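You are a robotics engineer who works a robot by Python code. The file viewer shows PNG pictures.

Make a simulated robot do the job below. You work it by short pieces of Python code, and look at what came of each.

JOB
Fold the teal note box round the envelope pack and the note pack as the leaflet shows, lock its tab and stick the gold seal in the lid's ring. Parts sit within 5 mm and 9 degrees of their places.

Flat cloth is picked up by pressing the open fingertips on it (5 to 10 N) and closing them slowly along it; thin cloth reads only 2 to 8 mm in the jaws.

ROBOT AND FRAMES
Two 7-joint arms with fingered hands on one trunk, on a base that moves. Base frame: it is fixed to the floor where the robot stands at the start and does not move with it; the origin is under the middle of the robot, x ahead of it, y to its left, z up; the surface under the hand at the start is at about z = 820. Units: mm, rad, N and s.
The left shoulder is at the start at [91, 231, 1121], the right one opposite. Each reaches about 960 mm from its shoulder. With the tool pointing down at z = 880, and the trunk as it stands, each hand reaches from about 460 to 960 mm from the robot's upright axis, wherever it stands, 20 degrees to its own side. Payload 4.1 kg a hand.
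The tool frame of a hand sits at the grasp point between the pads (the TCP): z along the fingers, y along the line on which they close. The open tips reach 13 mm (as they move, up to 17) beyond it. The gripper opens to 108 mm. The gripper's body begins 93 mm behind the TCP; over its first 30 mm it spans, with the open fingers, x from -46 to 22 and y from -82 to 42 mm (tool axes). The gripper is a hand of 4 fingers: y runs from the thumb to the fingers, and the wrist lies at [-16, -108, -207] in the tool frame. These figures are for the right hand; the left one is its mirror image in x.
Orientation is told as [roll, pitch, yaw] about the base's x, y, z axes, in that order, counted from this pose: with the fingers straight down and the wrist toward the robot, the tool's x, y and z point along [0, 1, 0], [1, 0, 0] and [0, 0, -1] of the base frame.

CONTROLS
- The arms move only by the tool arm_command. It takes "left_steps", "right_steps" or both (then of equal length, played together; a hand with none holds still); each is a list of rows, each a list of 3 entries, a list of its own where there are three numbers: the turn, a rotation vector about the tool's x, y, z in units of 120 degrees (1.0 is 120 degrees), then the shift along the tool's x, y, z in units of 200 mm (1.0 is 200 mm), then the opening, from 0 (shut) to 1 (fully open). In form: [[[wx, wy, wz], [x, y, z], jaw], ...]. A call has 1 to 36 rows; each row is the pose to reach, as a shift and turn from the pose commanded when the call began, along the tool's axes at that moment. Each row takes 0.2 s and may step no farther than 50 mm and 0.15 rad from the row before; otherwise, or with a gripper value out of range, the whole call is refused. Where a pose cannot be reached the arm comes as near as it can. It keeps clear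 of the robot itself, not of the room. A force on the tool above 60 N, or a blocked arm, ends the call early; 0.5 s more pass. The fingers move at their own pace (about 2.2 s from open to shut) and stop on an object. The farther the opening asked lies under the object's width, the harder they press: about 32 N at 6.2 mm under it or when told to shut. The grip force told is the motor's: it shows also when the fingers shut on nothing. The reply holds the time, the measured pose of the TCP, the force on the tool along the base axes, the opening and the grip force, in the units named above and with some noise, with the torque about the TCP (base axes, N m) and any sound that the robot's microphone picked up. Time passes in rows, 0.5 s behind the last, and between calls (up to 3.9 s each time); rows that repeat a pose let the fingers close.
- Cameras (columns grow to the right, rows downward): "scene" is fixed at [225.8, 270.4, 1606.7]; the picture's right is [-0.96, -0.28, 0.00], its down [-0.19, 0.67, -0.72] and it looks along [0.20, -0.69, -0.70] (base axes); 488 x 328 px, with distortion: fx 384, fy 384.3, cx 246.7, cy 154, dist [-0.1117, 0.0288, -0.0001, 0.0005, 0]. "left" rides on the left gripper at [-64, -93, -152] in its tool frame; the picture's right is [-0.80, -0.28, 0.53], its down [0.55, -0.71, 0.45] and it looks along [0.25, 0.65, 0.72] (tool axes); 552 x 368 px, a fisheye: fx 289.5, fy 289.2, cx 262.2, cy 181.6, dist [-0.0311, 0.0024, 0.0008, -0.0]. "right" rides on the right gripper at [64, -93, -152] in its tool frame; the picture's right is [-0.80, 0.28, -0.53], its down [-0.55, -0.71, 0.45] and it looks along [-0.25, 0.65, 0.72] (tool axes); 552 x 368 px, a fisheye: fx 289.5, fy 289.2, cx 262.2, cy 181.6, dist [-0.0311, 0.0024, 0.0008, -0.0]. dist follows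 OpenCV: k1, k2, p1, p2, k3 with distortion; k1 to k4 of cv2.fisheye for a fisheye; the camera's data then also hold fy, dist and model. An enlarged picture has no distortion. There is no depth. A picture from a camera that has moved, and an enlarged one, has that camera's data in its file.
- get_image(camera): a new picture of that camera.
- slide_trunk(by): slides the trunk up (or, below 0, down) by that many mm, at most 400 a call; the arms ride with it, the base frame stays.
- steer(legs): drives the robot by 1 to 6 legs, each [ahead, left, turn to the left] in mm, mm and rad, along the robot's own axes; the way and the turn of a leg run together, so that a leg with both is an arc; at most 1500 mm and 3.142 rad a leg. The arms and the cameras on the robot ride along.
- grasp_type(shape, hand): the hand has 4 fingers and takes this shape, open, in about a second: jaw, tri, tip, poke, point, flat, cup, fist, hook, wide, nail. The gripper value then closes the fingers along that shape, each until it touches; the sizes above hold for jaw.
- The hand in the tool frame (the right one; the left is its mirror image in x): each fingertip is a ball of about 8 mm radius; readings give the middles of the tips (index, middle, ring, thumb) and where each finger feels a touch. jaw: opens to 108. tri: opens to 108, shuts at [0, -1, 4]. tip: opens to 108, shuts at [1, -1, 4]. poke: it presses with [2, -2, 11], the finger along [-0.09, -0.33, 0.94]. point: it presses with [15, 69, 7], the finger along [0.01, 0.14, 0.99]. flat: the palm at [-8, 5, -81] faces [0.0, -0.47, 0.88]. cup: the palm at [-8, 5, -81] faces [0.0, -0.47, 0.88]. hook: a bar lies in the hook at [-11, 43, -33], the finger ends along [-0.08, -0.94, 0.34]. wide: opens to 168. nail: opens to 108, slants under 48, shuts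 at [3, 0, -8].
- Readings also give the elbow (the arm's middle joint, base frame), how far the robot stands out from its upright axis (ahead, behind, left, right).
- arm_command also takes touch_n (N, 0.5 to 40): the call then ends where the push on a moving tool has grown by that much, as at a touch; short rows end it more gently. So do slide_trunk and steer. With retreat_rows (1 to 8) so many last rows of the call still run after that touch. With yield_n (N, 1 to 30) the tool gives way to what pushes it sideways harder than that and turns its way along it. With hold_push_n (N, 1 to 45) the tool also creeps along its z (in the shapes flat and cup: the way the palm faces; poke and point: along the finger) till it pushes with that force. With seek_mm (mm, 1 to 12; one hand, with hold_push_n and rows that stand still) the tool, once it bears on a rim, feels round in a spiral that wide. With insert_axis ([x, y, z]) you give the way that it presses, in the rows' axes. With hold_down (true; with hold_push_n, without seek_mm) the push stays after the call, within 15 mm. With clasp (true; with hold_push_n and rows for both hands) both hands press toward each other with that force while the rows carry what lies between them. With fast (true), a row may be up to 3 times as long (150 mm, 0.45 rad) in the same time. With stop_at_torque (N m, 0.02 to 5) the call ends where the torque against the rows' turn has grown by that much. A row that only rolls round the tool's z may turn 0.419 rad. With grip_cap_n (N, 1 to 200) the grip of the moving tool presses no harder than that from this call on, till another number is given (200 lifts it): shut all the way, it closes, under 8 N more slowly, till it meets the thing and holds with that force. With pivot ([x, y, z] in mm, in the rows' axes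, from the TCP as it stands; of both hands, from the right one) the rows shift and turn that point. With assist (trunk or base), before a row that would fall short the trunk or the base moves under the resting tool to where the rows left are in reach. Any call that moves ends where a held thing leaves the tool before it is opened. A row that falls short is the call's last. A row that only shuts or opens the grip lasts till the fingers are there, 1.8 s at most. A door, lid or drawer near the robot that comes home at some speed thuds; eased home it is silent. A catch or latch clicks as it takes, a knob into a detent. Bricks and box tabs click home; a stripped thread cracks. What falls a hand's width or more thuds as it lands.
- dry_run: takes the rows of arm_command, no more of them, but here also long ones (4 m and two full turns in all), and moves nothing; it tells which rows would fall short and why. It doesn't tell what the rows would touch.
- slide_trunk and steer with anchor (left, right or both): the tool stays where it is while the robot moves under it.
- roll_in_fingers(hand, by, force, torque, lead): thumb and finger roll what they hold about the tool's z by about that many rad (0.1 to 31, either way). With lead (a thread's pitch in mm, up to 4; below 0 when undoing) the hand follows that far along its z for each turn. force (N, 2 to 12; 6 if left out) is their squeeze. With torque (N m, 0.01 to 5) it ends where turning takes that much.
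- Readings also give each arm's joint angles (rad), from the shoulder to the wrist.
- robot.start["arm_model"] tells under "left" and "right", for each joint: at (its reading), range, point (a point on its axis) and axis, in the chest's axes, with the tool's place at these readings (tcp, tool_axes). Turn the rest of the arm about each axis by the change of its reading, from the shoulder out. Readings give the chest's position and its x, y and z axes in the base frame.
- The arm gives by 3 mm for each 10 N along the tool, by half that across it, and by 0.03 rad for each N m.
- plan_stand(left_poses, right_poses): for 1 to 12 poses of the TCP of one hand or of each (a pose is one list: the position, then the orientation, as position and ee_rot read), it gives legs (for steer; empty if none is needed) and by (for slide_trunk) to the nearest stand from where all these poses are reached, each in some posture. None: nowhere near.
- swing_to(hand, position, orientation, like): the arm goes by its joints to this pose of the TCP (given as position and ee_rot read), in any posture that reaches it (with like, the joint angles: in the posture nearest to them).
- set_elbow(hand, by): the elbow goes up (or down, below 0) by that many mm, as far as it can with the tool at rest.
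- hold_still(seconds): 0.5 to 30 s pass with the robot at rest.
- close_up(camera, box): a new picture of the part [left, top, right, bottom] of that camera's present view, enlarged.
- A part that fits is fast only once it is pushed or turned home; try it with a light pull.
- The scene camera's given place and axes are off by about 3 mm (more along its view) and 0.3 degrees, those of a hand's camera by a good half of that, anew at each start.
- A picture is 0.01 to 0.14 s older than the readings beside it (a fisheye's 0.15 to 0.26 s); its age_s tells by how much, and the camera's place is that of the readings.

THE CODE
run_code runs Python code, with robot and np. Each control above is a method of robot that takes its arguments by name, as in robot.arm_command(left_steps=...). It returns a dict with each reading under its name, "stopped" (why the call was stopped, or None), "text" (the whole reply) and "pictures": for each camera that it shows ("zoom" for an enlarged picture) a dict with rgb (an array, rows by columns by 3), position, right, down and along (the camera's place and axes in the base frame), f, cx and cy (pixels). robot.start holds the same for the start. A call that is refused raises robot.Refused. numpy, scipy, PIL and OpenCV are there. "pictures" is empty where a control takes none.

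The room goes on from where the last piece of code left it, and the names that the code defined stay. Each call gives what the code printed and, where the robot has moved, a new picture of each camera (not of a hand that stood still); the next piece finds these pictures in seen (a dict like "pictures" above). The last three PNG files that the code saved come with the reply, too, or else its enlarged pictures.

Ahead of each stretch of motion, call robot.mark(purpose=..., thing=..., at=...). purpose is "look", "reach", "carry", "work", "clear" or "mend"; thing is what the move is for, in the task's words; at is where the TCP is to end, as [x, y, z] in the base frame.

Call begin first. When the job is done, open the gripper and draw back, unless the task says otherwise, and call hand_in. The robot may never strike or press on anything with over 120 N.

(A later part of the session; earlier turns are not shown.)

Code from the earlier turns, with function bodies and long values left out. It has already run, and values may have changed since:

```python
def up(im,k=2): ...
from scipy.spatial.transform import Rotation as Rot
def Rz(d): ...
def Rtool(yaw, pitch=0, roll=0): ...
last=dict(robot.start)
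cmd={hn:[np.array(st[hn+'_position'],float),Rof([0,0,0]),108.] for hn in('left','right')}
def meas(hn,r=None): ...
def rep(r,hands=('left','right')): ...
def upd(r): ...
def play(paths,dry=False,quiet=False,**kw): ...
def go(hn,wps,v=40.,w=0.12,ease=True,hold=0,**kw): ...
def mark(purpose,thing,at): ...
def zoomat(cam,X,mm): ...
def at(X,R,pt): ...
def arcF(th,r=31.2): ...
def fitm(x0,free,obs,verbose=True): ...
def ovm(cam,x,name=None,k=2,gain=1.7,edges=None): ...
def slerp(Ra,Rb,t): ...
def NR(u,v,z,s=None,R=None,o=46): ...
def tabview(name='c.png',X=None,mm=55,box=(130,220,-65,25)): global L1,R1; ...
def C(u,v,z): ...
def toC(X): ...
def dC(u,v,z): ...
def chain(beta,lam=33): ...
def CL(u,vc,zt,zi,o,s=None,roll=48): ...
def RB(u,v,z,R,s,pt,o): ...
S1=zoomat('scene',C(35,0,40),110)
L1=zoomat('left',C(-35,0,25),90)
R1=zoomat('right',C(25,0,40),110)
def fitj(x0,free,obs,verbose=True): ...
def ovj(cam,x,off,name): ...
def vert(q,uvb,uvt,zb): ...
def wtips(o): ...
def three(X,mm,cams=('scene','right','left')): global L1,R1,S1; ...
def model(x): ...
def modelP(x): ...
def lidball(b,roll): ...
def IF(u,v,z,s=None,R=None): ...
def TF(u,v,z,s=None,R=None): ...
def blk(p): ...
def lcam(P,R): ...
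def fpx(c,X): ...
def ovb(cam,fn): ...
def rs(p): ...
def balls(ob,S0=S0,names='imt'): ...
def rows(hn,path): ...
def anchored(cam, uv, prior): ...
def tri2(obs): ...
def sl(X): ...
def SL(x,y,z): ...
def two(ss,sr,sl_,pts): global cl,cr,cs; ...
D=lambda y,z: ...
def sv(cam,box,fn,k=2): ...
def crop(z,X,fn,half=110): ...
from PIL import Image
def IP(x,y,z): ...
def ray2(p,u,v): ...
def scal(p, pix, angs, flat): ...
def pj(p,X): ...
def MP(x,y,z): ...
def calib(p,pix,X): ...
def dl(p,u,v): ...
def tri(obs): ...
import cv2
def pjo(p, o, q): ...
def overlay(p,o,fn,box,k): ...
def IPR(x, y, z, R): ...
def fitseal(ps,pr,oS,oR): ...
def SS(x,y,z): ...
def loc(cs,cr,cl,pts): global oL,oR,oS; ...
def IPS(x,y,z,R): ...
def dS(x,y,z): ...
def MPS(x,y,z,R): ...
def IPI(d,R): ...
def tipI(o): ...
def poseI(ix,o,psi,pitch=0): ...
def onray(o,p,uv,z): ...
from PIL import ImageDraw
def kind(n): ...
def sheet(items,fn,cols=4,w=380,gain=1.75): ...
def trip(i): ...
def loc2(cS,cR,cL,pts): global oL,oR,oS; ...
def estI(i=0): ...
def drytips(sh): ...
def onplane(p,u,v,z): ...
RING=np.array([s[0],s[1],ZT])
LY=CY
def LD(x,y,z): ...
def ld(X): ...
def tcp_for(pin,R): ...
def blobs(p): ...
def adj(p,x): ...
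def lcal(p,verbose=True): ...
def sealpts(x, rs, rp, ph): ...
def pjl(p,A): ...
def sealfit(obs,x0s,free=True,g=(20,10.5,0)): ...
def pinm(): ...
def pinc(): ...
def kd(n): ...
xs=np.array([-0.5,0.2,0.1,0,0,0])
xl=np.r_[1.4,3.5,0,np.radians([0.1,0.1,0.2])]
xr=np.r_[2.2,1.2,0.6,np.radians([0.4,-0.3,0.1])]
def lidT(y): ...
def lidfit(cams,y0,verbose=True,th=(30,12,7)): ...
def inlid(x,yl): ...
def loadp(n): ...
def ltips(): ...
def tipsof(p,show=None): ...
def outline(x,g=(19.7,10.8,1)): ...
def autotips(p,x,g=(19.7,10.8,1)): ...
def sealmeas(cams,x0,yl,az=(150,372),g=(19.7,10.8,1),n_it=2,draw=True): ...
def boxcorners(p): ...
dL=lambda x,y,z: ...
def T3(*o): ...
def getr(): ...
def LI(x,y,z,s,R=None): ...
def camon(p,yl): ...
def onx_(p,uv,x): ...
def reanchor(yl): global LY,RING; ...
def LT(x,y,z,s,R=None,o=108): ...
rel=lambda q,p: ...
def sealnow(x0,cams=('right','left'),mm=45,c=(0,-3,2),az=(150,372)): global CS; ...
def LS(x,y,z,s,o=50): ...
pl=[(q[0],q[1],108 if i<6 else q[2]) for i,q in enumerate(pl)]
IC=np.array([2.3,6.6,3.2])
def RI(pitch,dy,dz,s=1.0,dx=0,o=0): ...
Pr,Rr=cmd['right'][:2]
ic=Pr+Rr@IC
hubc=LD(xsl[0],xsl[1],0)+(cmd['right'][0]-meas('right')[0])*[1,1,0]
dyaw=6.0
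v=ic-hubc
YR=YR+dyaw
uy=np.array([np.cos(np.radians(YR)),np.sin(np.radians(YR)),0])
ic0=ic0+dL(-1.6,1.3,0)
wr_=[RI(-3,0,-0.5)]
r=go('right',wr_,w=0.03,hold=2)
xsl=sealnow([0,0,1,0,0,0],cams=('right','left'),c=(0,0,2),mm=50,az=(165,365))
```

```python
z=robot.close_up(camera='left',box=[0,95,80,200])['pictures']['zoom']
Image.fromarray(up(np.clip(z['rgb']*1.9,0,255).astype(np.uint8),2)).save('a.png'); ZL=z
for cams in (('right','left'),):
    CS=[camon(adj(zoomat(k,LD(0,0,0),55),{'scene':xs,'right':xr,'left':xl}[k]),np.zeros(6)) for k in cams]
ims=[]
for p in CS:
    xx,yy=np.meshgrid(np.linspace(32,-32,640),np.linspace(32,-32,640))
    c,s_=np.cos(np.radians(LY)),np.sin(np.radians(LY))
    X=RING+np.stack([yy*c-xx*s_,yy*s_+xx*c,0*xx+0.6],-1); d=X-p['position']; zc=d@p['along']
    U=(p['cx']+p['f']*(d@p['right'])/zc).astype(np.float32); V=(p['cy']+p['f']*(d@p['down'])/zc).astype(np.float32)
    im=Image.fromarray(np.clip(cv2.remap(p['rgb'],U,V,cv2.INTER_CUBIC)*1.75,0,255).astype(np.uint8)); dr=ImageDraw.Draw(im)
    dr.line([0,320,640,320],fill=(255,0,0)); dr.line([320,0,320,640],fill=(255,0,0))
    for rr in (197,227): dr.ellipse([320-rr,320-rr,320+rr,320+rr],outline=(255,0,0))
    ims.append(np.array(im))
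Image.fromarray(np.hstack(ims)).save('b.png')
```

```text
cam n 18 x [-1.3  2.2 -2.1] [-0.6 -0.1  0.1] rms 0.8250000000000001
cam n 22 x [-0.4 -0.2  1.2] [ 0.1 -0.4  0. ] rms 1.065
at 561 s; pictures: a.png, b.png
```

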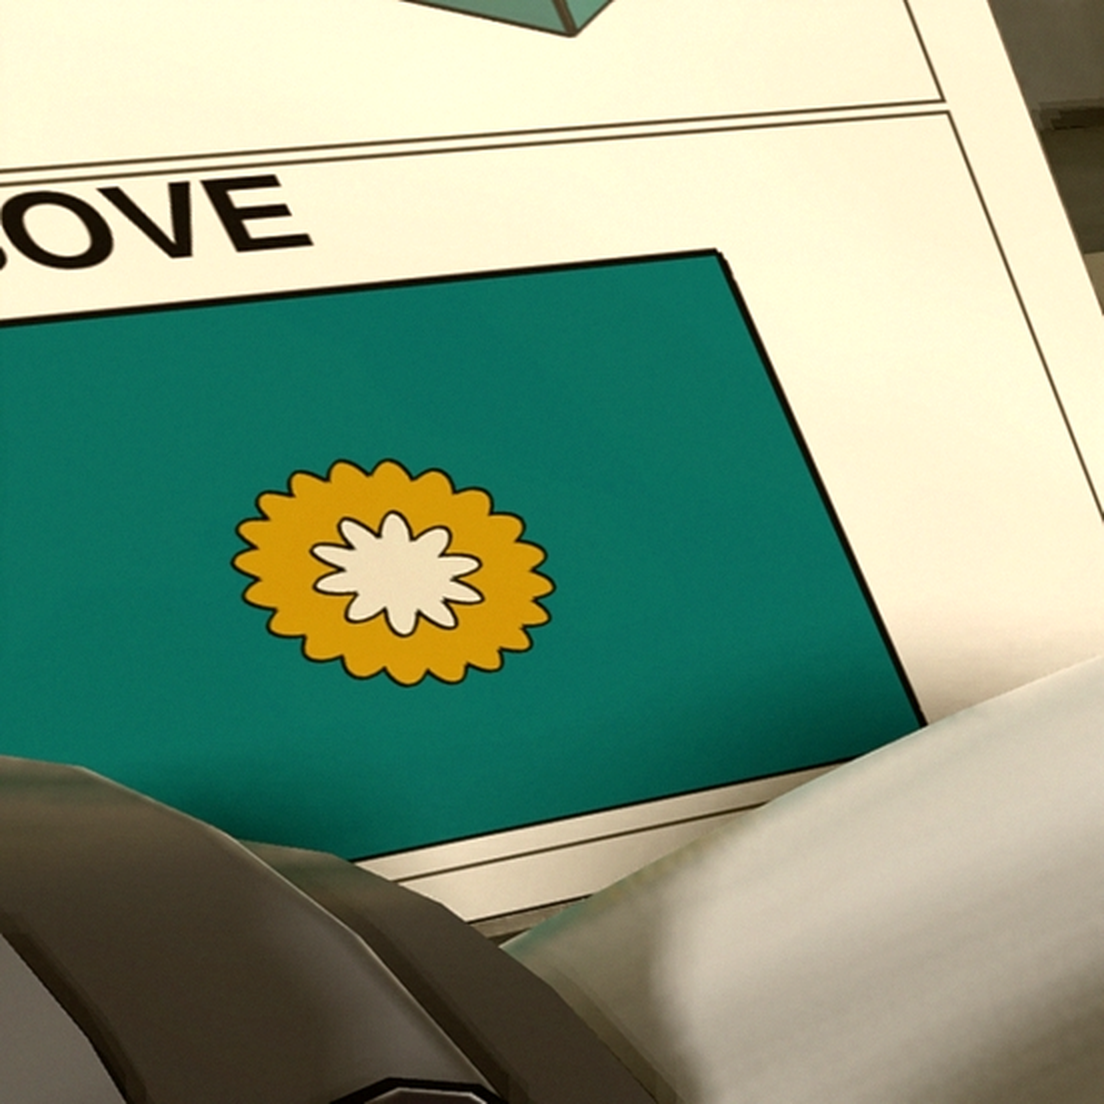

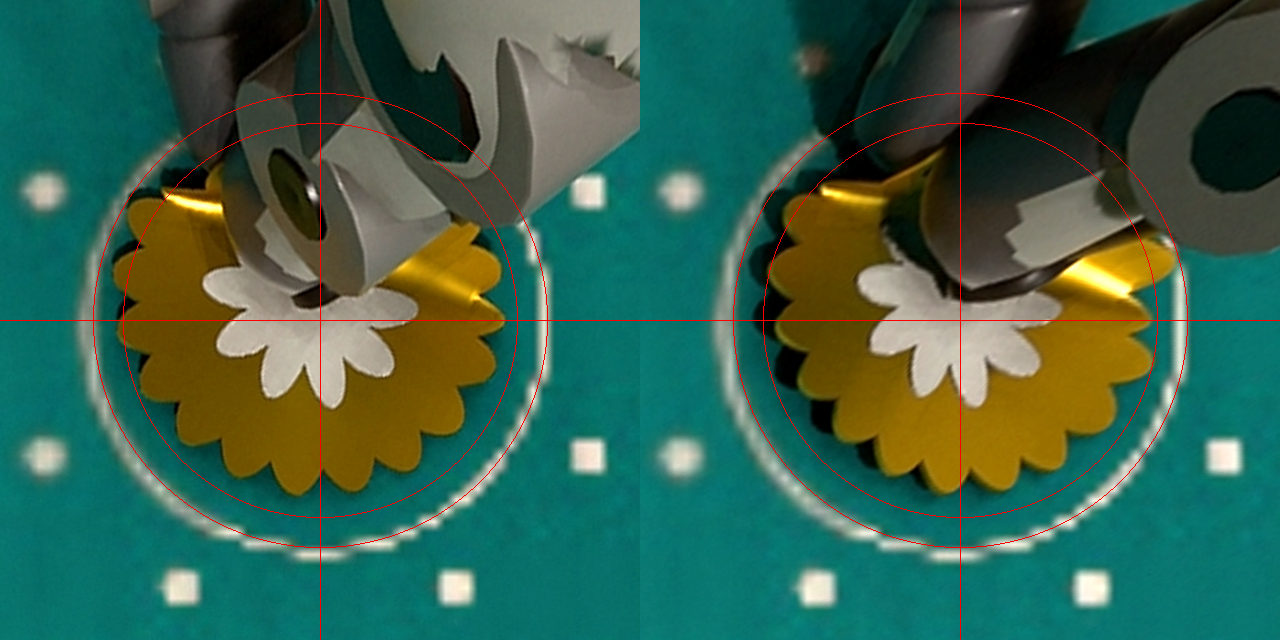

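```python
def rectlid(cams=('right','left'),name='b.png',z0=0.6,half=32):
    global CS
    CS=[camon(adj(zoomat(k,LD(0,0,0),55),{'scene':xs,'right':xr,'left':xl}[k]),np.zeros(6)) for k in cams]; ims=[]
    for p in CS:
        xx,yy=np.meshgrid(np.linspace(half,-half,20*half),np.linspace(half,-half,20*half))
        c,s_=np.cos(np.radians(LY)),np.sin(np.radians(LY))
        X=RING+np.stack([yy*c-xx*s_,yy*s_+xx*c,0*xx+z0],-1); d=X-p['position']; zc=d@p['along']
        U=(p['cx']+p['f']*(d@p['right'])/zc).astype(np.float32); V=(p['cy']+p['f']*(d@p['down'])/zc).astype(np.float32)
        im=Image.fromarray(np.clip(cv2.remap(p['rgb'],U,V,cv2.INTER_CUBIC)*1.75,0,255).astype(np.uint8)); dr=ImageDraw.Draw(im); m=10*half
        dr.line([0,m,2*m,m],fill=(255,0,0)); dr.line([m,0,m,2*m],fill=(255,0,0))
        for rr in (197,227): dr.ellipse([m-rr,m-rr,m+rr,m+rr],outline=(255,0,0))
        ims.append(np.array(im))
    Image.fromarray(np.hstack(ims)).save(name)
Pr,Rr=cmd['right'][:2]; hubc=LD(0.5,2.2,0)+(cmd['right'][0]-meas('right')[0])*[1,1,0]
Pn=hubc+Rz(5)@(Pr-hubc)+dL(-0.4,-0.8,0.4); Rn=Rz(5)@Rr; YR+=5
mark('work','gold seal',Pn)
r=go('right',[(Pn,Rn,0)],w=0.02,hold=2)
xsl=sealnow([0,0,1,0,0,0],cams=('right','left'),c=(0,0,2),mm=50,az=(165,365))
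rectlid()
```

```text
t 562.5 stopped None
right [336.0, -488.3, 869.9] rot [ 0.2  2.9 -2.6] F [0.4, 0.3, 2.5] T [0.01, 0.02, 0.02] open 1.4 grip 10.1
   tips [[2.2, 7.2, 3.9], [-9.0, -3.4, -62.9], [-26.8, -3.7, -71.0], [2.0, -6.0, 1.1]] cmd-meas [-1.5 -3.6 -1.7]
  > left_mean force: [0.03, -0.27, -0.11]
  > right_mean force: [0.07, 0.82, 2.93]
  > right_touch: [[2.3, 2.1, 4.3], -, -, [1.3, -1.9, 5.4]]
  > right joints allow a turn about the tool's z of: [1.571, -1.047]
cam n 18 x [-0.8  3.3 -1.6] [-0.6 -0.1 -0. ] rms 0.8999999999999999
cam n 20 x [ 0.  -0.2  1.7] [ 0.2 -0.3 -0. ] rms 0.765
n [(11, 6), (9, 5)] rms 1.56 centre [0.5 1.8 1.5] in lid: centre,tilt,az,spin (array([0.5, 1.8, 1.5]), np.float64(4.9), -6, np.float64(0.4))
pinch [-2.  12.8 11.3] hub to pinch [-2.5 11.   9.8] 14.9
cam n 22 x [-0.9  3.2 -1.4] [-0.5 -0.1  0. ] rms 0.81
cam n 22 x [ 0.2 -0.2  1.6] [ 0.2 -0.3 -0. ] rms 0.81
at 563 s; pictures: scene, right, d.png, b.png
```

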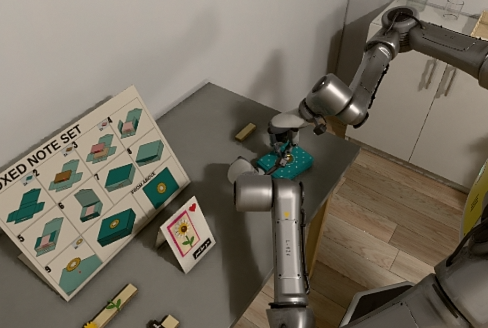

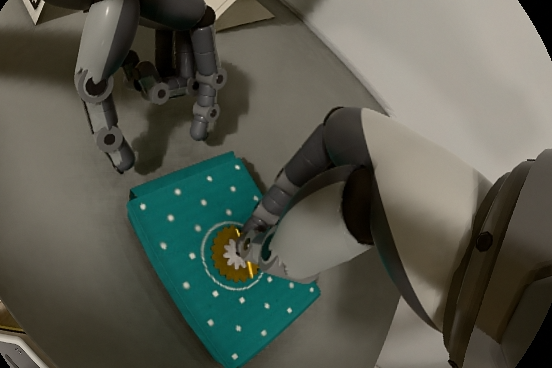

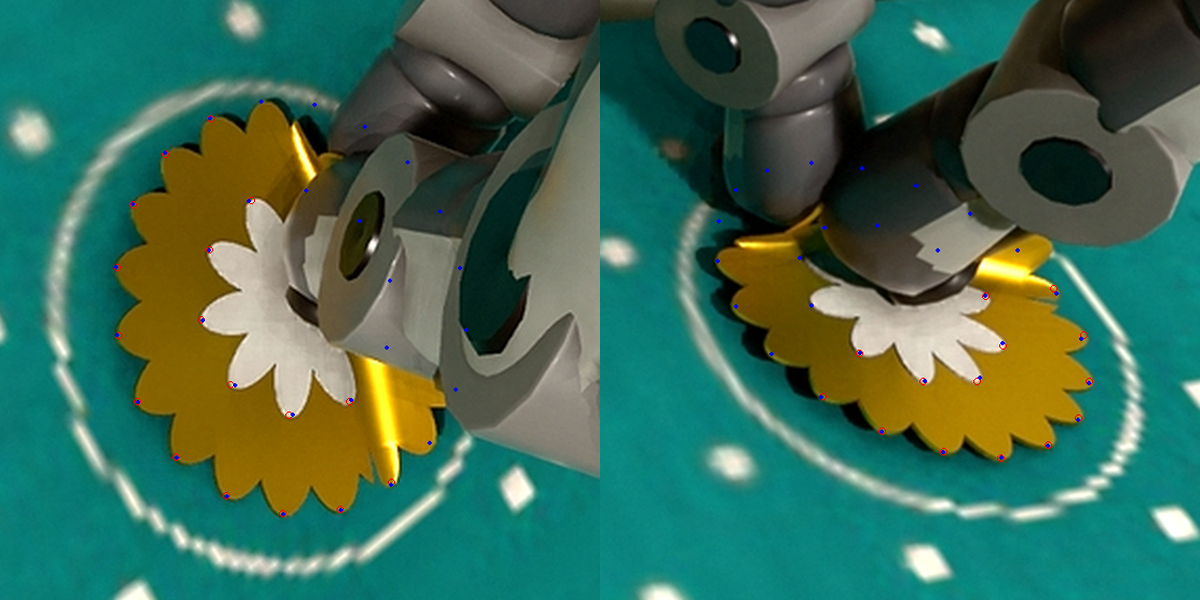

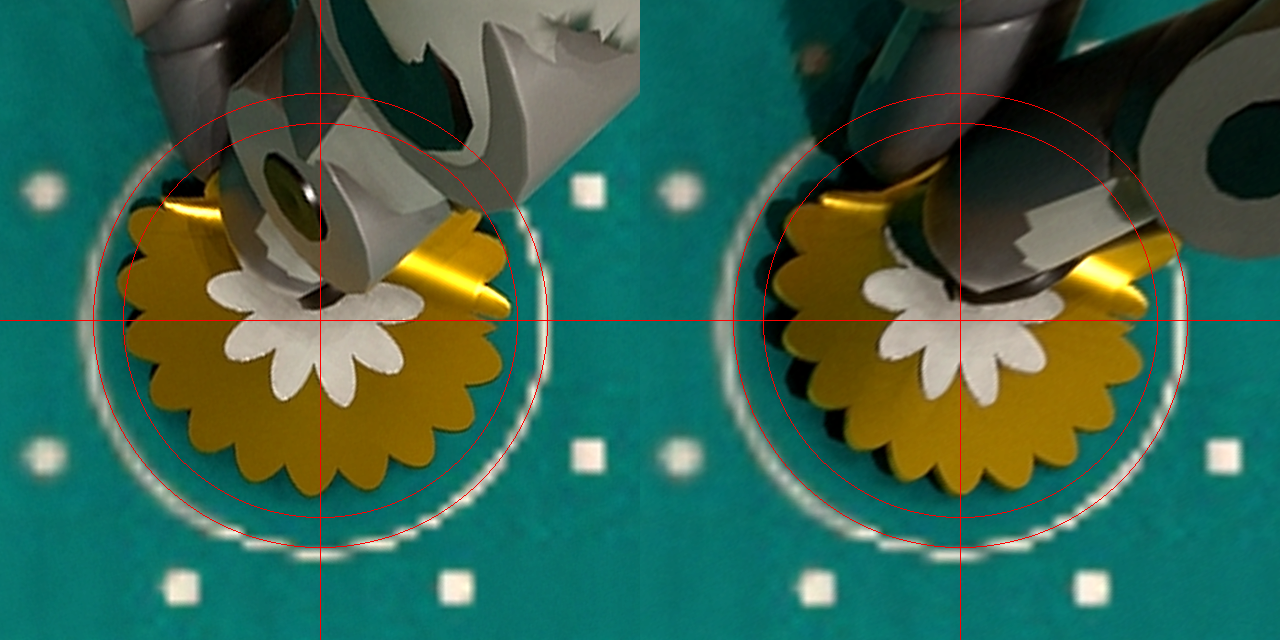

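```python
Pr,Rr=cmd['right'][:2]; th0=Pr+Rr@np.array([2,-6,3.1])
def THO(o): return np.array([2,-(o/2+7.5),3.3])
path=[]
for k,o in enumerate([3.2,6,9,12,15,18,20]):
    f=(k+1)/7; R=Rtool(YR,-3+8*f,0)
    path.append((at(th0+dL(0,-0.6*min(1,2*f),-0.7*min(1,3*f)),R,THO(o)),R,o))
mark('work','gold seal',path[-1][0])
r=play({'right':path+[path[-1]]*2})
xsl=sealnow([0,0,0.6,0,0,0],cams=('right','left'),c=(0,0,2),mm=50,az=(100,420))
rectlid()
three(LD(0,0,0),60,cams=('left',))
```

```text
t 564.8 stopped None
right [346.5, -489.7, 868.7] rot [ 0.1 -5.4 -2.6] F [0.2, -0.3, 0.6] T [-0.02, 0.01, 0.02] open 19.1 grip 0.1
   tips [[2.0, 9.3, 0.6], [-9.4, -3.8, -57.2], [-27.4, -8.2, -64.6], [2.9, -6.4, 0.3]] cmd-meas [-1.5 -2.2  0.8]
  > left_mean force: [-0.17, -0.34, -0.08]
  > right_mean force: [0.08, -0.27, 1.58]
  > right joints allow a turn about the tool's z of: [1.571, -1.047]
cam n 1 x [-3.5  0.6 -2.9] [ 0.1  0.2 -0. ] rms 0.09
cam n 1 x [ 0.7 -1.5  2.1] [-0.1 -0.   0. ] rms 0.06
n [(1, 0), (1, 0)] rms 0.0 centre [-0.6  0.8  1. ] in lid: centre,tilt,az,spin (array([-0.6,  0.8,  1. ]), np.float64(2.1), -23, np.float64(2.8))
pinch [ 3.  22.5 10.2] hub to pinch [ 3.6 21.7  9.1] 23.8
Traceback (most recent call last):
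  File "code400", line 10, in <module>
    rectlid()
    ~~~~~~~^^
  File "code399", line 3, in rectlid
    CS=[camon(adj(zoomat(k,LD(0,0,0),55),{'scene':xs,'right':xr,'left':xl}[k]),np.zeros(6)) for k in cams]; ims=[]
        ~~~~~^^^^^^^^^^^^^^^^^^^^^^^^^^^^^^^^^^^^^^^^^^^^^^^^^^^^^^^^^^^^^^^^^^^^^^^^^^^^^^
  File "code383", line 9, in camon
    U=U+best[1]
        ~~~~^^^
TypeError: 'NoneType' object is not subscriptable
at 565 s; pictures: scene, right, d.png
```

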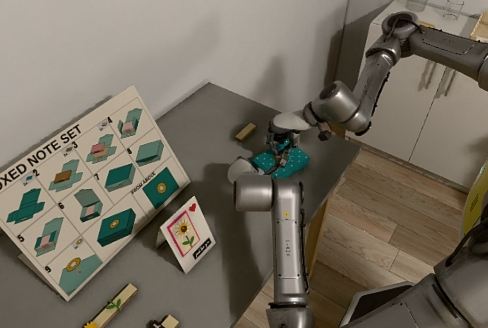

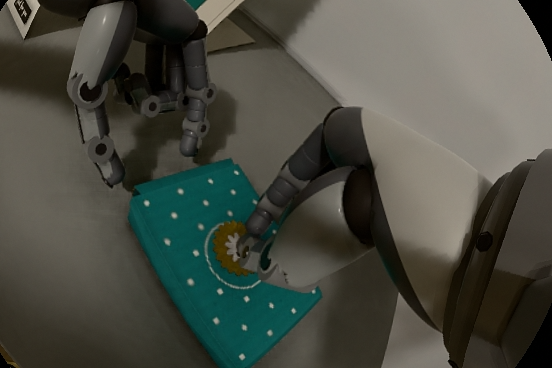

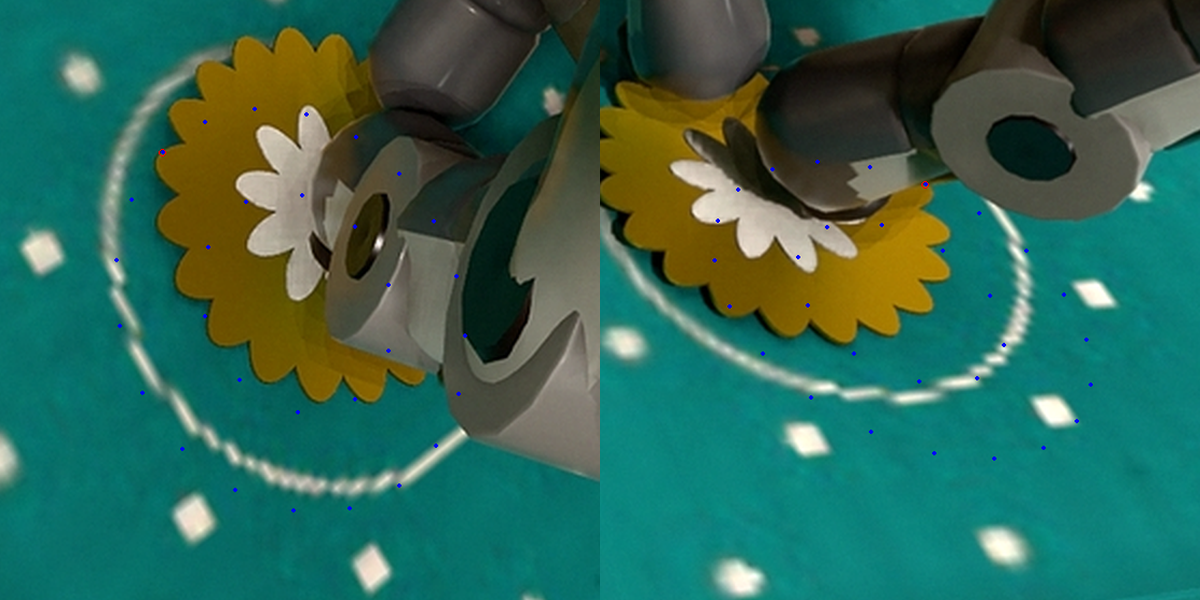

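```python
three(LD(3,5,0),70)
Sc,Rc,Lc=adj(S1,xs),adj(R1,np.r_[1.3,4.3,-1,np.radians([-0.1,-0.4,0.1])]),adj(L1,np.r_[1.6,3.3,1.6,np.radians([0.3,-0.2,0.2])])
for y0 in ([2,6,0,0,0,0],[2,8,0,3,0,0],[3,4,0,0,0,0]): yl,cs=lidfit([Sc,Rc,Lc],y0,th=(45,30,15,7))
```

```text
lid [ 4.  12.   0.6  1.5 -0.2 -0.1] offs [-0.1  0.1 -0.   1.5 -0.5  0.7  0.1 -1.3  0.3] n [19, 21, 22] rms 0.58
lid [ 4.  12.   0.6  1.5 -0.2 -0.1] offs [-0.1  0.1 -0.   1.5 -0.5  0.7  0.1 -1.3  0.3] n [19, 21, 22] rms 0.58
lid [ 4.  12.   0.6  1.5 -0.2 -0.1] offs [-0.1  0.1 -0.   1.5 -0.5  0.7  0.1 -1.3  0.3] n [19, 21, 22] rms 0.58
at 565 s; pictures: a.png, b.png, c.png
```

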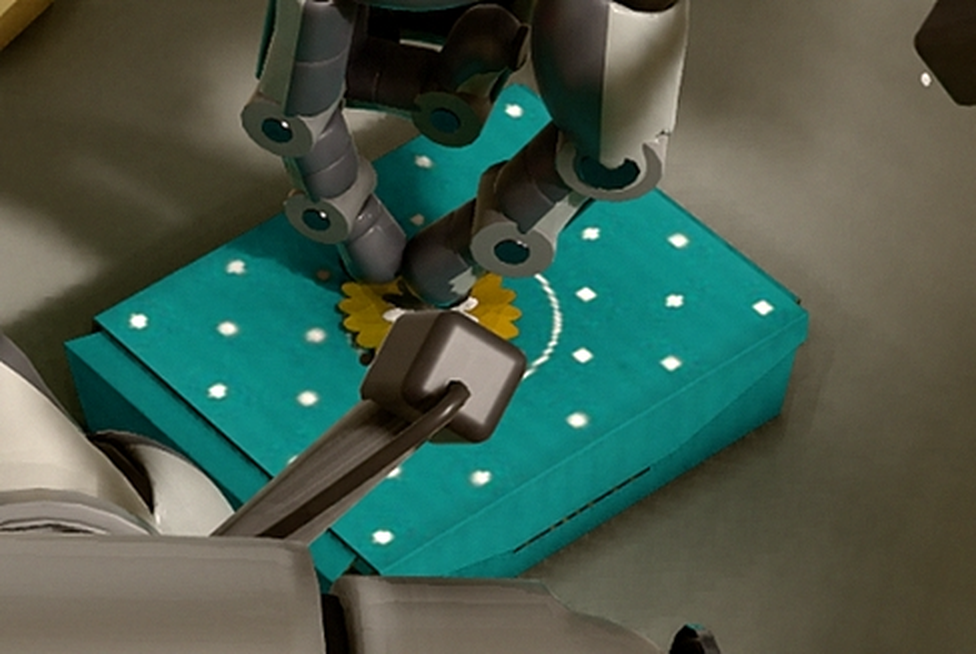

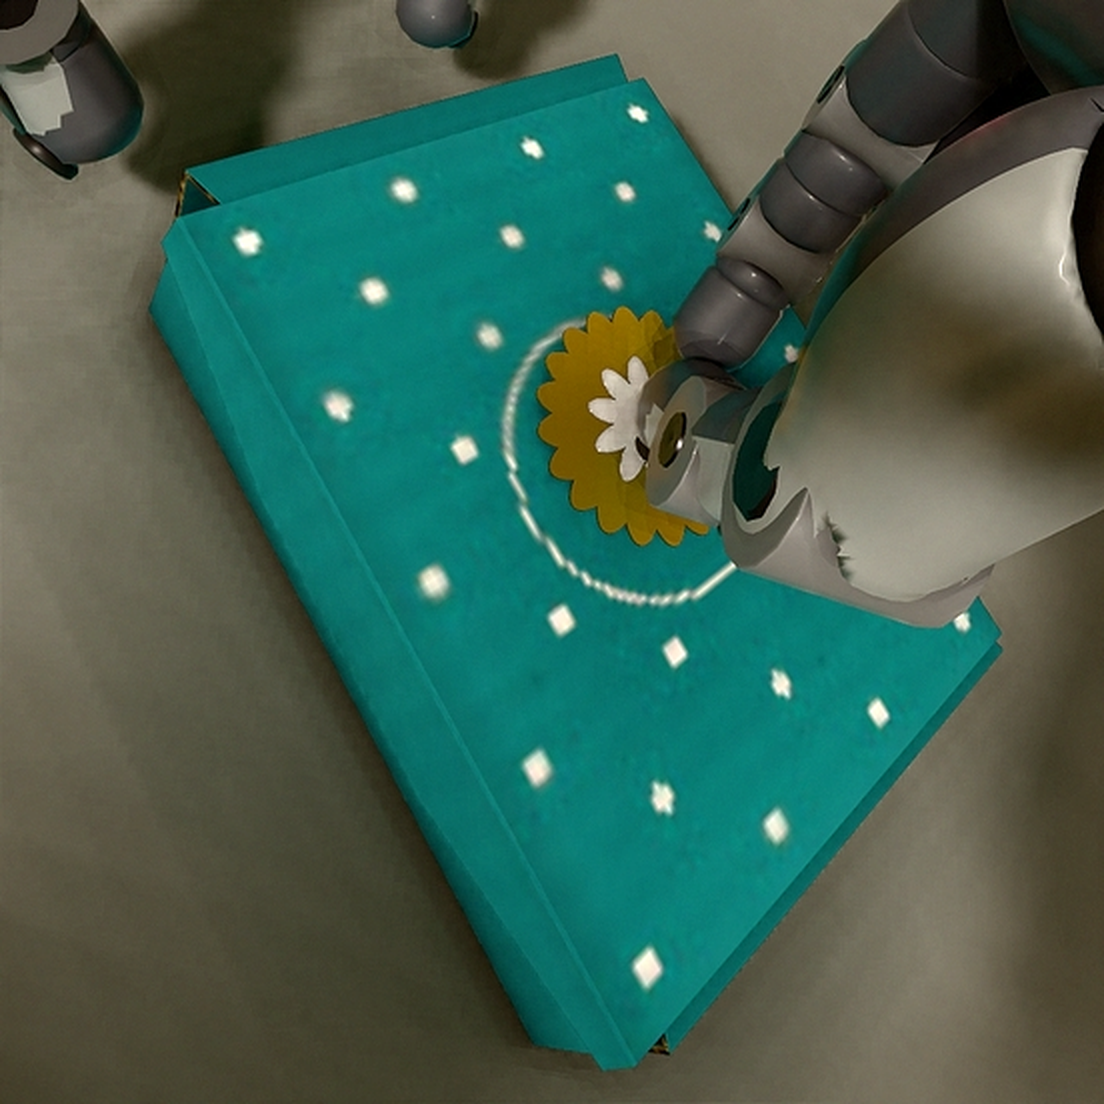

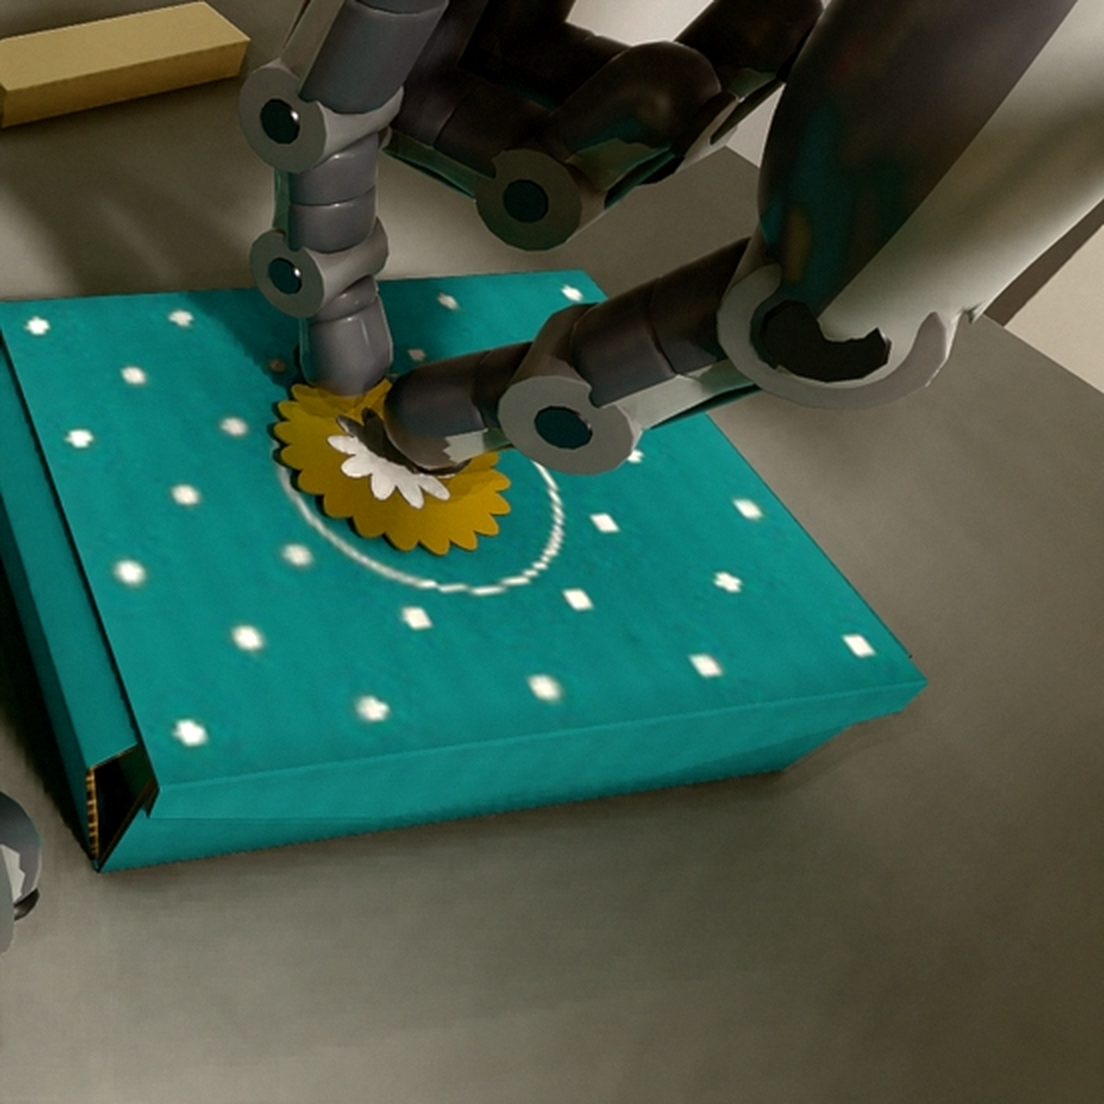

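```python
reanchor(yl); yl=np.zeros(6)
xr=np.r_[2.3,3.8,-0.5,np.radians([-0.1,-0.4,0.1])]; xl=np.r_[1.7,2.0,1.9,np.radians([0.3,-0.2,0.2])]
xsl=sealnow([3.5,5,0.6,0,0,0],cams=('right','left'),c=(0,0,2),mm=50,az=(150,400))
rectlid()
print(r['text'])
```

```text
RING [ 339.8 -481.2  856.3] LY -35.898372477274286
cam n 17 x [ 1.4  0.4 -0. ] [-0.1  0.3 -0.1] rms 0.9450000000000001
cam n 20 x [ 0.2 -0.1 -0.2] [ 0.1  0.  -0. ] rms 0.96
n [(13, 5), (13, 5)] rms 1.04 centre [3.7 3.2 1.3] in lid: centre,tilt,az,spin (array([3.7, 3.2, 1.3]), np.float64(3.0), 29, np.float64(-15.9))
pinch [-2.  10.6 10.2] hub to pinch [-5.6  7.3  8.9] 12.8
cam n 21 x [1.5 0.4 0. ] [-0.1  0.3 -0.1] rms 0.855
cam n 21 x [ 0.3 -0.  -0.2] [ 0.1  0.1 -0. ] rms 0.915
time_s: 564.8
left_position: [377.0, -405.9, 851.0]
left_ee_rot: [-0.694, -0.018, -0.524]
left_ft_force: [-0.1, -0.2, -0.4]
left_mean force: [-0.17, -0.34, -0.08]
left_torque: [0.0, 0.03, 0.0]
left_opening: 49.9
left_grip_force: 0.1
left_shape: tip
left_fingertips: [[-0.4, 31.9, 3.8], [10.2, -3.7, -51.0], [26.8, -7.7, -59.9], [2.5, -32.9, 3.4]]
left_joint angles: [0.49, 0.656, -0.611, 2.059, 0.82, -1.011, 1.007]
left_elbow: [177.4, 57.1, 898.8]
right_position: [346.5, -489.7, 868.7]
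right_ee_rot: [0.001, -0.094, -0.046]
right_ft_force: [0.2, -0.3, 0.6]
right_mean force: [0.08, -0.27, 1.58]
right_torque: [-0.02, 0.01, 0.02]
right_opening: 19.1
right_grip_force: 0.1
right_shape: tip
right_fingertips: [[2.0, 9.3, 0.6], [-9.4, -3.8, -57.2], [-27.4, -8.2, -64.6], [2.9, -6.4, 0.3]]
right_joint angles: [1.269, 0.784, -1.548, 2.149, 0.483, -1.271, 1.623]
right_elbow: [70.3, -802.6, 1118.2]
right joints allow a turn about the tool's z of: [1.571, -1.047]
trunk travel left (down, up): [-664.0, 276.0]
robot x, y, heading: [-218.3, -285.7, -0.297]
stands out: [664.0, 289.0, 524.0, 482.0]
chest position: [-213.0, -287.2, 1154.8]
chest axes: [[0.9547, -0.2977, -0.0041], [0.2977, 0.9547, -0.0003], [0.004, -0.0009, 1.0]]
at 565 s; pictures: d.png, b.png
```

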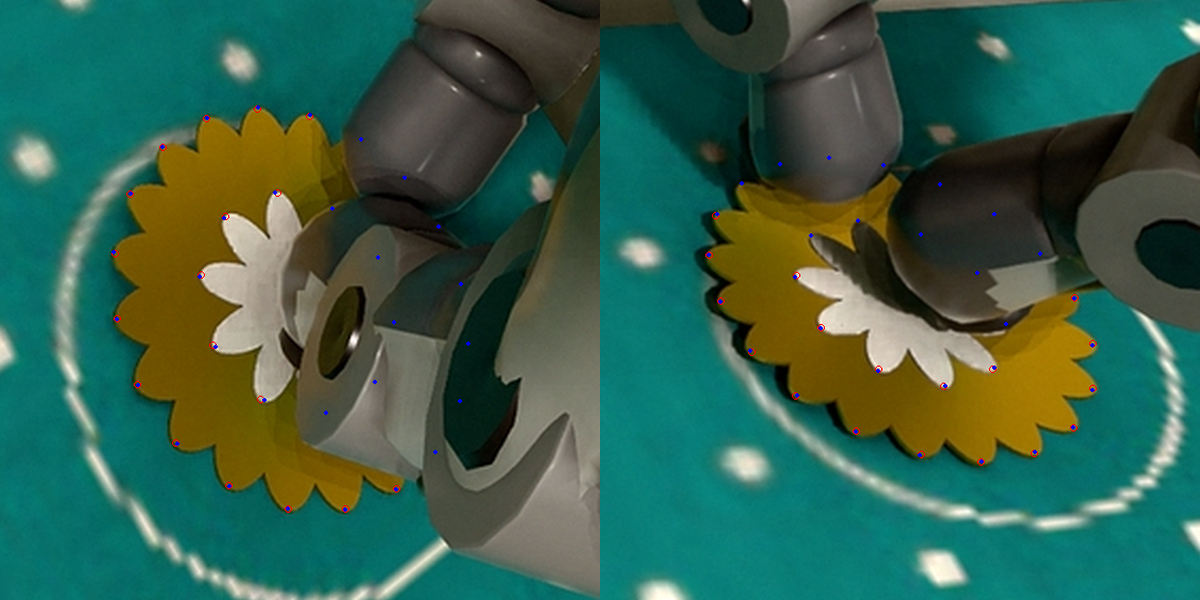

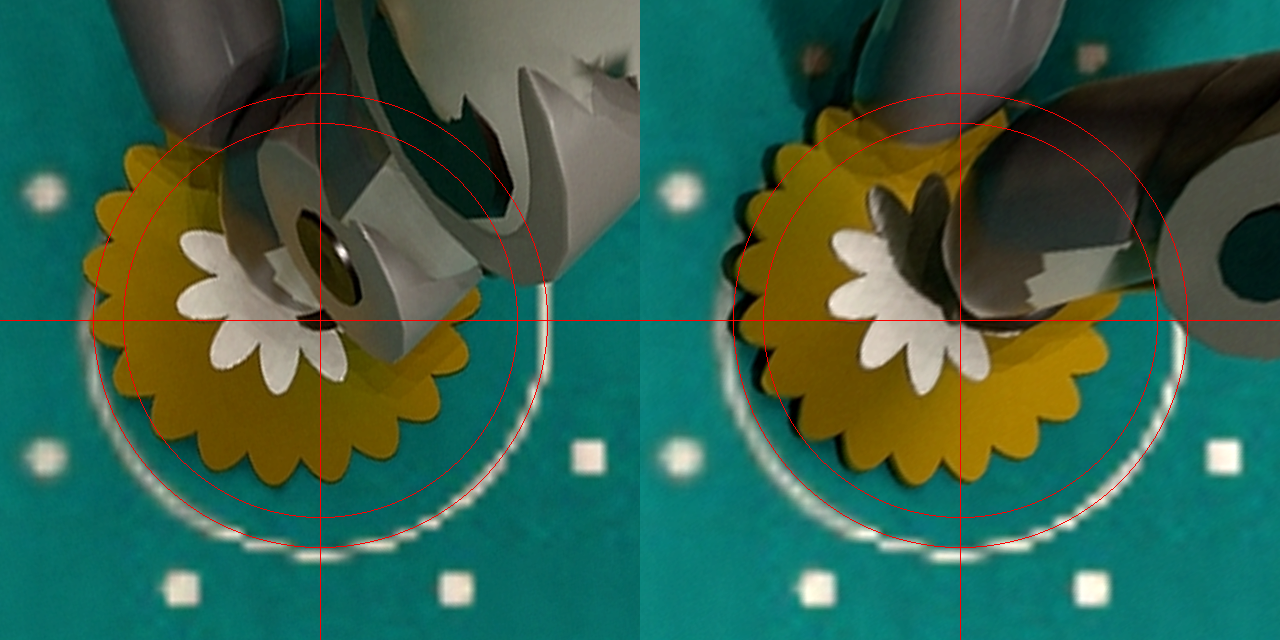

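```python
r=upd(robot.hold_still(seconds=0.5)); rep(r,('right',))
P,R=meas('right'); t=np.array(last['right_fingertips']); print('index',ld(P+R@t[0]),'thumb',ld(P+R@t[3]))
three(LD(3,12,5),22)
```

```text
t 565.3 stopped None
right [346.5, -488.5, 869.8] rot [ 0.2 -5.4 -2.6] F [1.0, 0.4, 3.5] T [0.0, 0.03, 0.0] open 20.4 grip 0.3
   tips [[0.9, 18.4, 3.3], [-9.0, -2.8, -52.2], [-27.1, -7.7, -60.5], [0.1, -15.2, 3.0]] cmd-meas [-1.5 -3.4 -0.3]
  > left_mean force: [-0.37, 0.43, 0.15]
  > right_mean force: [1.15, 0.01, 2.84]
  > right_touch: [-, -, -, [4.2, -18.6, 13.4]]
index [ 9.  24.7 11.9] thumb [-10.   -2.8   9.1]
at 565 s; pictures: scene, a.png, b.png, c.png
```

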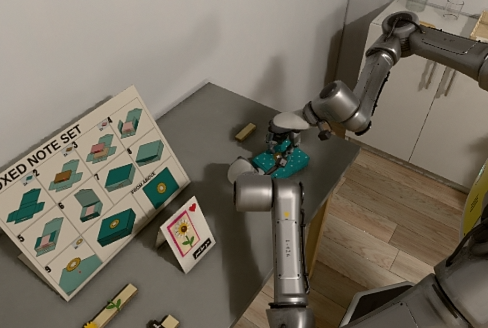

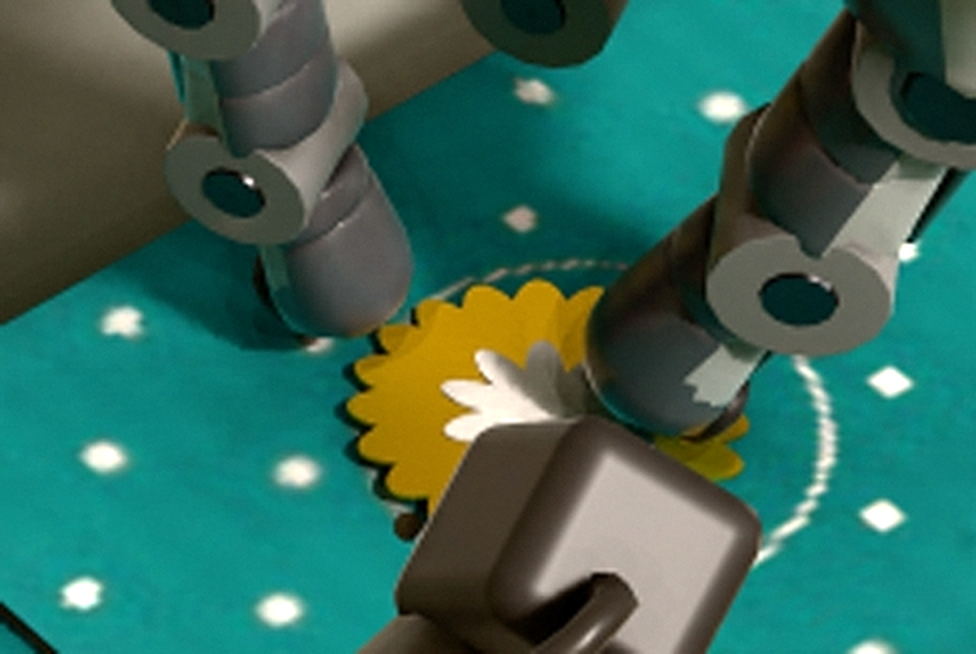

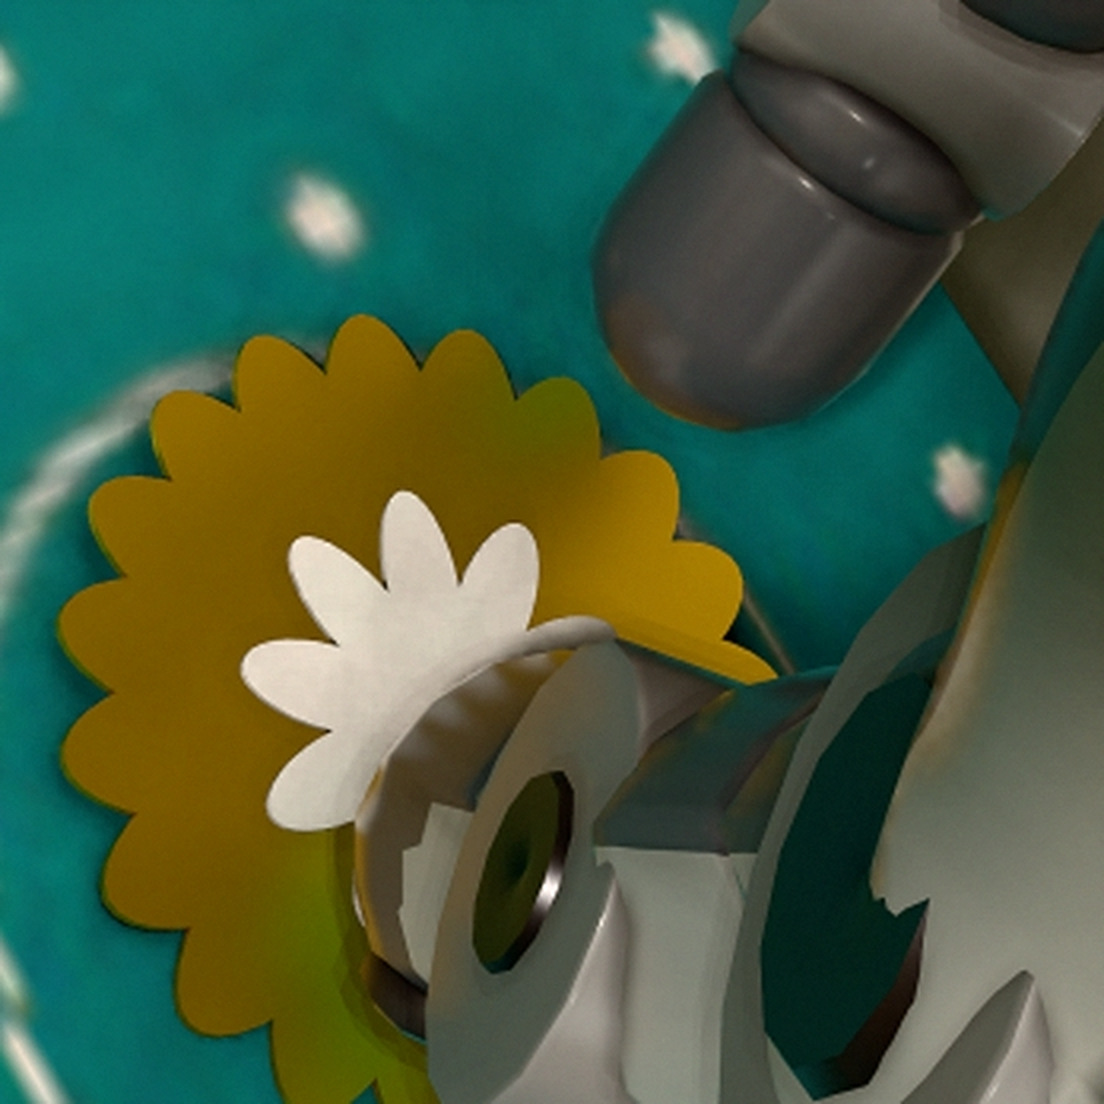

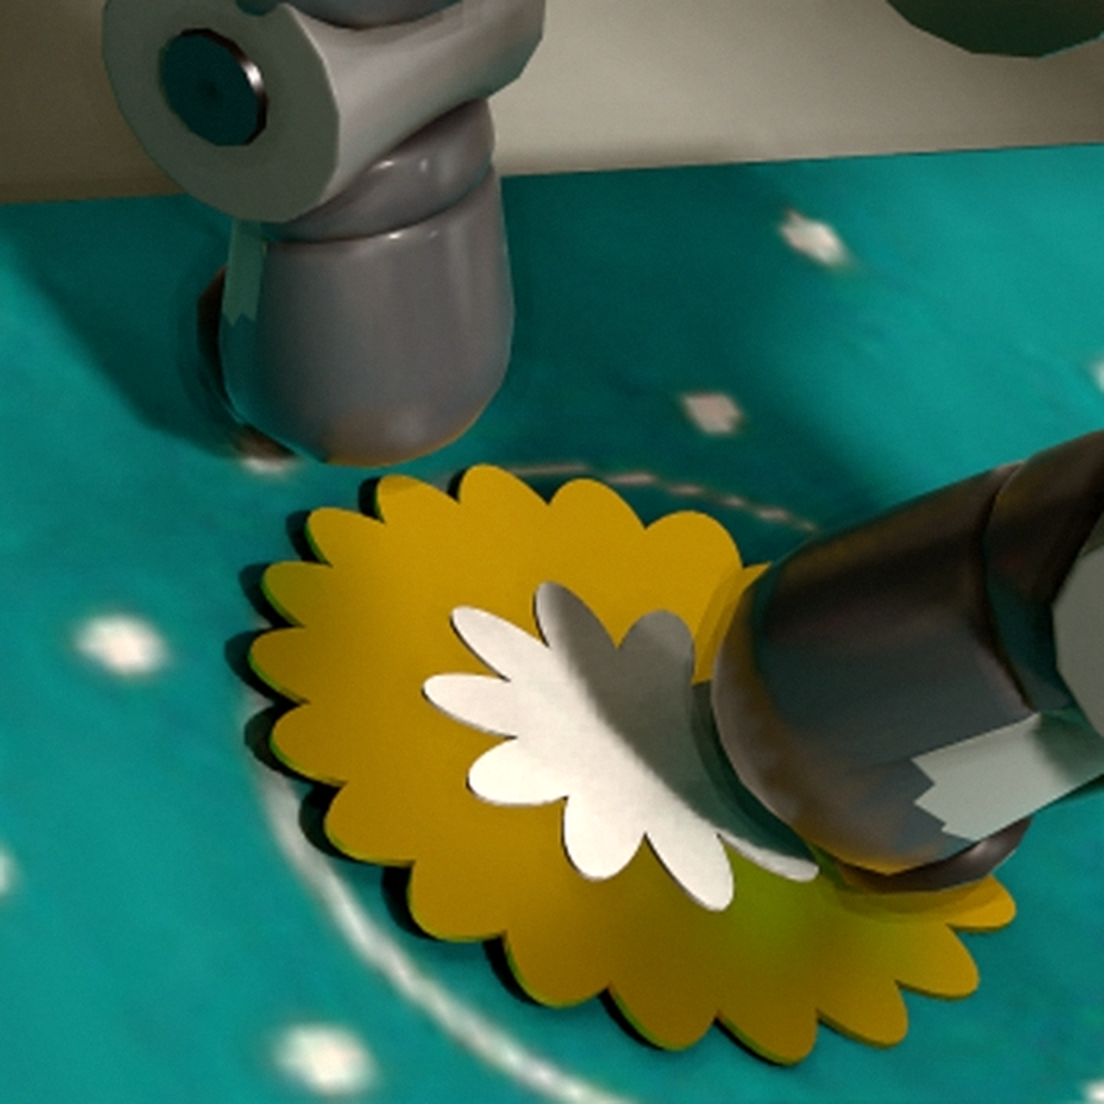

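```python
def refit(y0=np.zeros(6),th=(45,30,15,7),cams=('scene','right','left')):
    cs=[adj(zoomat(k,LD(0,0,0),70),{'scene':xs,'right':xr,'left':xl}[k]) for k in cams]
    yl,_=lidfit(cs,y0,th=th); reanchor(yl)
refit()
xsl=sealnow([3.5,4,0.8,0,0,np.radians(-16)],cams=('right','left'),c=(0,0,2),mm=50,az=(0,360))
rectlid()
P,R=meas('right'); t=np.array(last['right_fingertips']); print('index',ld(P+R@t[0]),'thumb',ld(P+R@t[3]),'touch',ld(P+R@[4.2,-18.6,13.4]))
```

```text
lid [-0.   0.1  0.5 -0.  -0.2 -0.1] offs [ 0.   0.   0.  -0.3 -0.4 -1.2 -0.2 -0.2  0.4] n [20, 22, 23] rms 0.73
RING [ 339.9 -481.3  856.3] LY -35.86955925050867
cam n 17 x [ 0.6  0.2 -1.5] [-0.1  0.3 -0.1] rms 0.8999999999999999
cam n 20 x [-0.  -0.3  0.5] [0.1 0.1 0. ] rms 0.72
n [(12, 6), (16, 6)] rms 2.72 centre [3.7 3.2 1.1] in lid: centre,tilt,az,spin (array([3.7, 3.2, 1.1]), np.float64(3.1), 11, np.float64(-15.9))
pinch [-0.9  9.8 11.3] hub to pinch [-4.6  6.6 10.2] 13.0
cam n 22 x [ 1.   0.  -1.1] [-0.1  0.4 -0.1] rms 1.215
cam n 20 x [-0.1 -0.2  0.5] [0.1 0.1 0. ] rms 0.66
index [ 9.1 24.7 11.9] thumb [-10.   -2.9   9.1] touch [-7.8 -7.2 -1.6]
at 565 s; pictures: d.png, b.png
```

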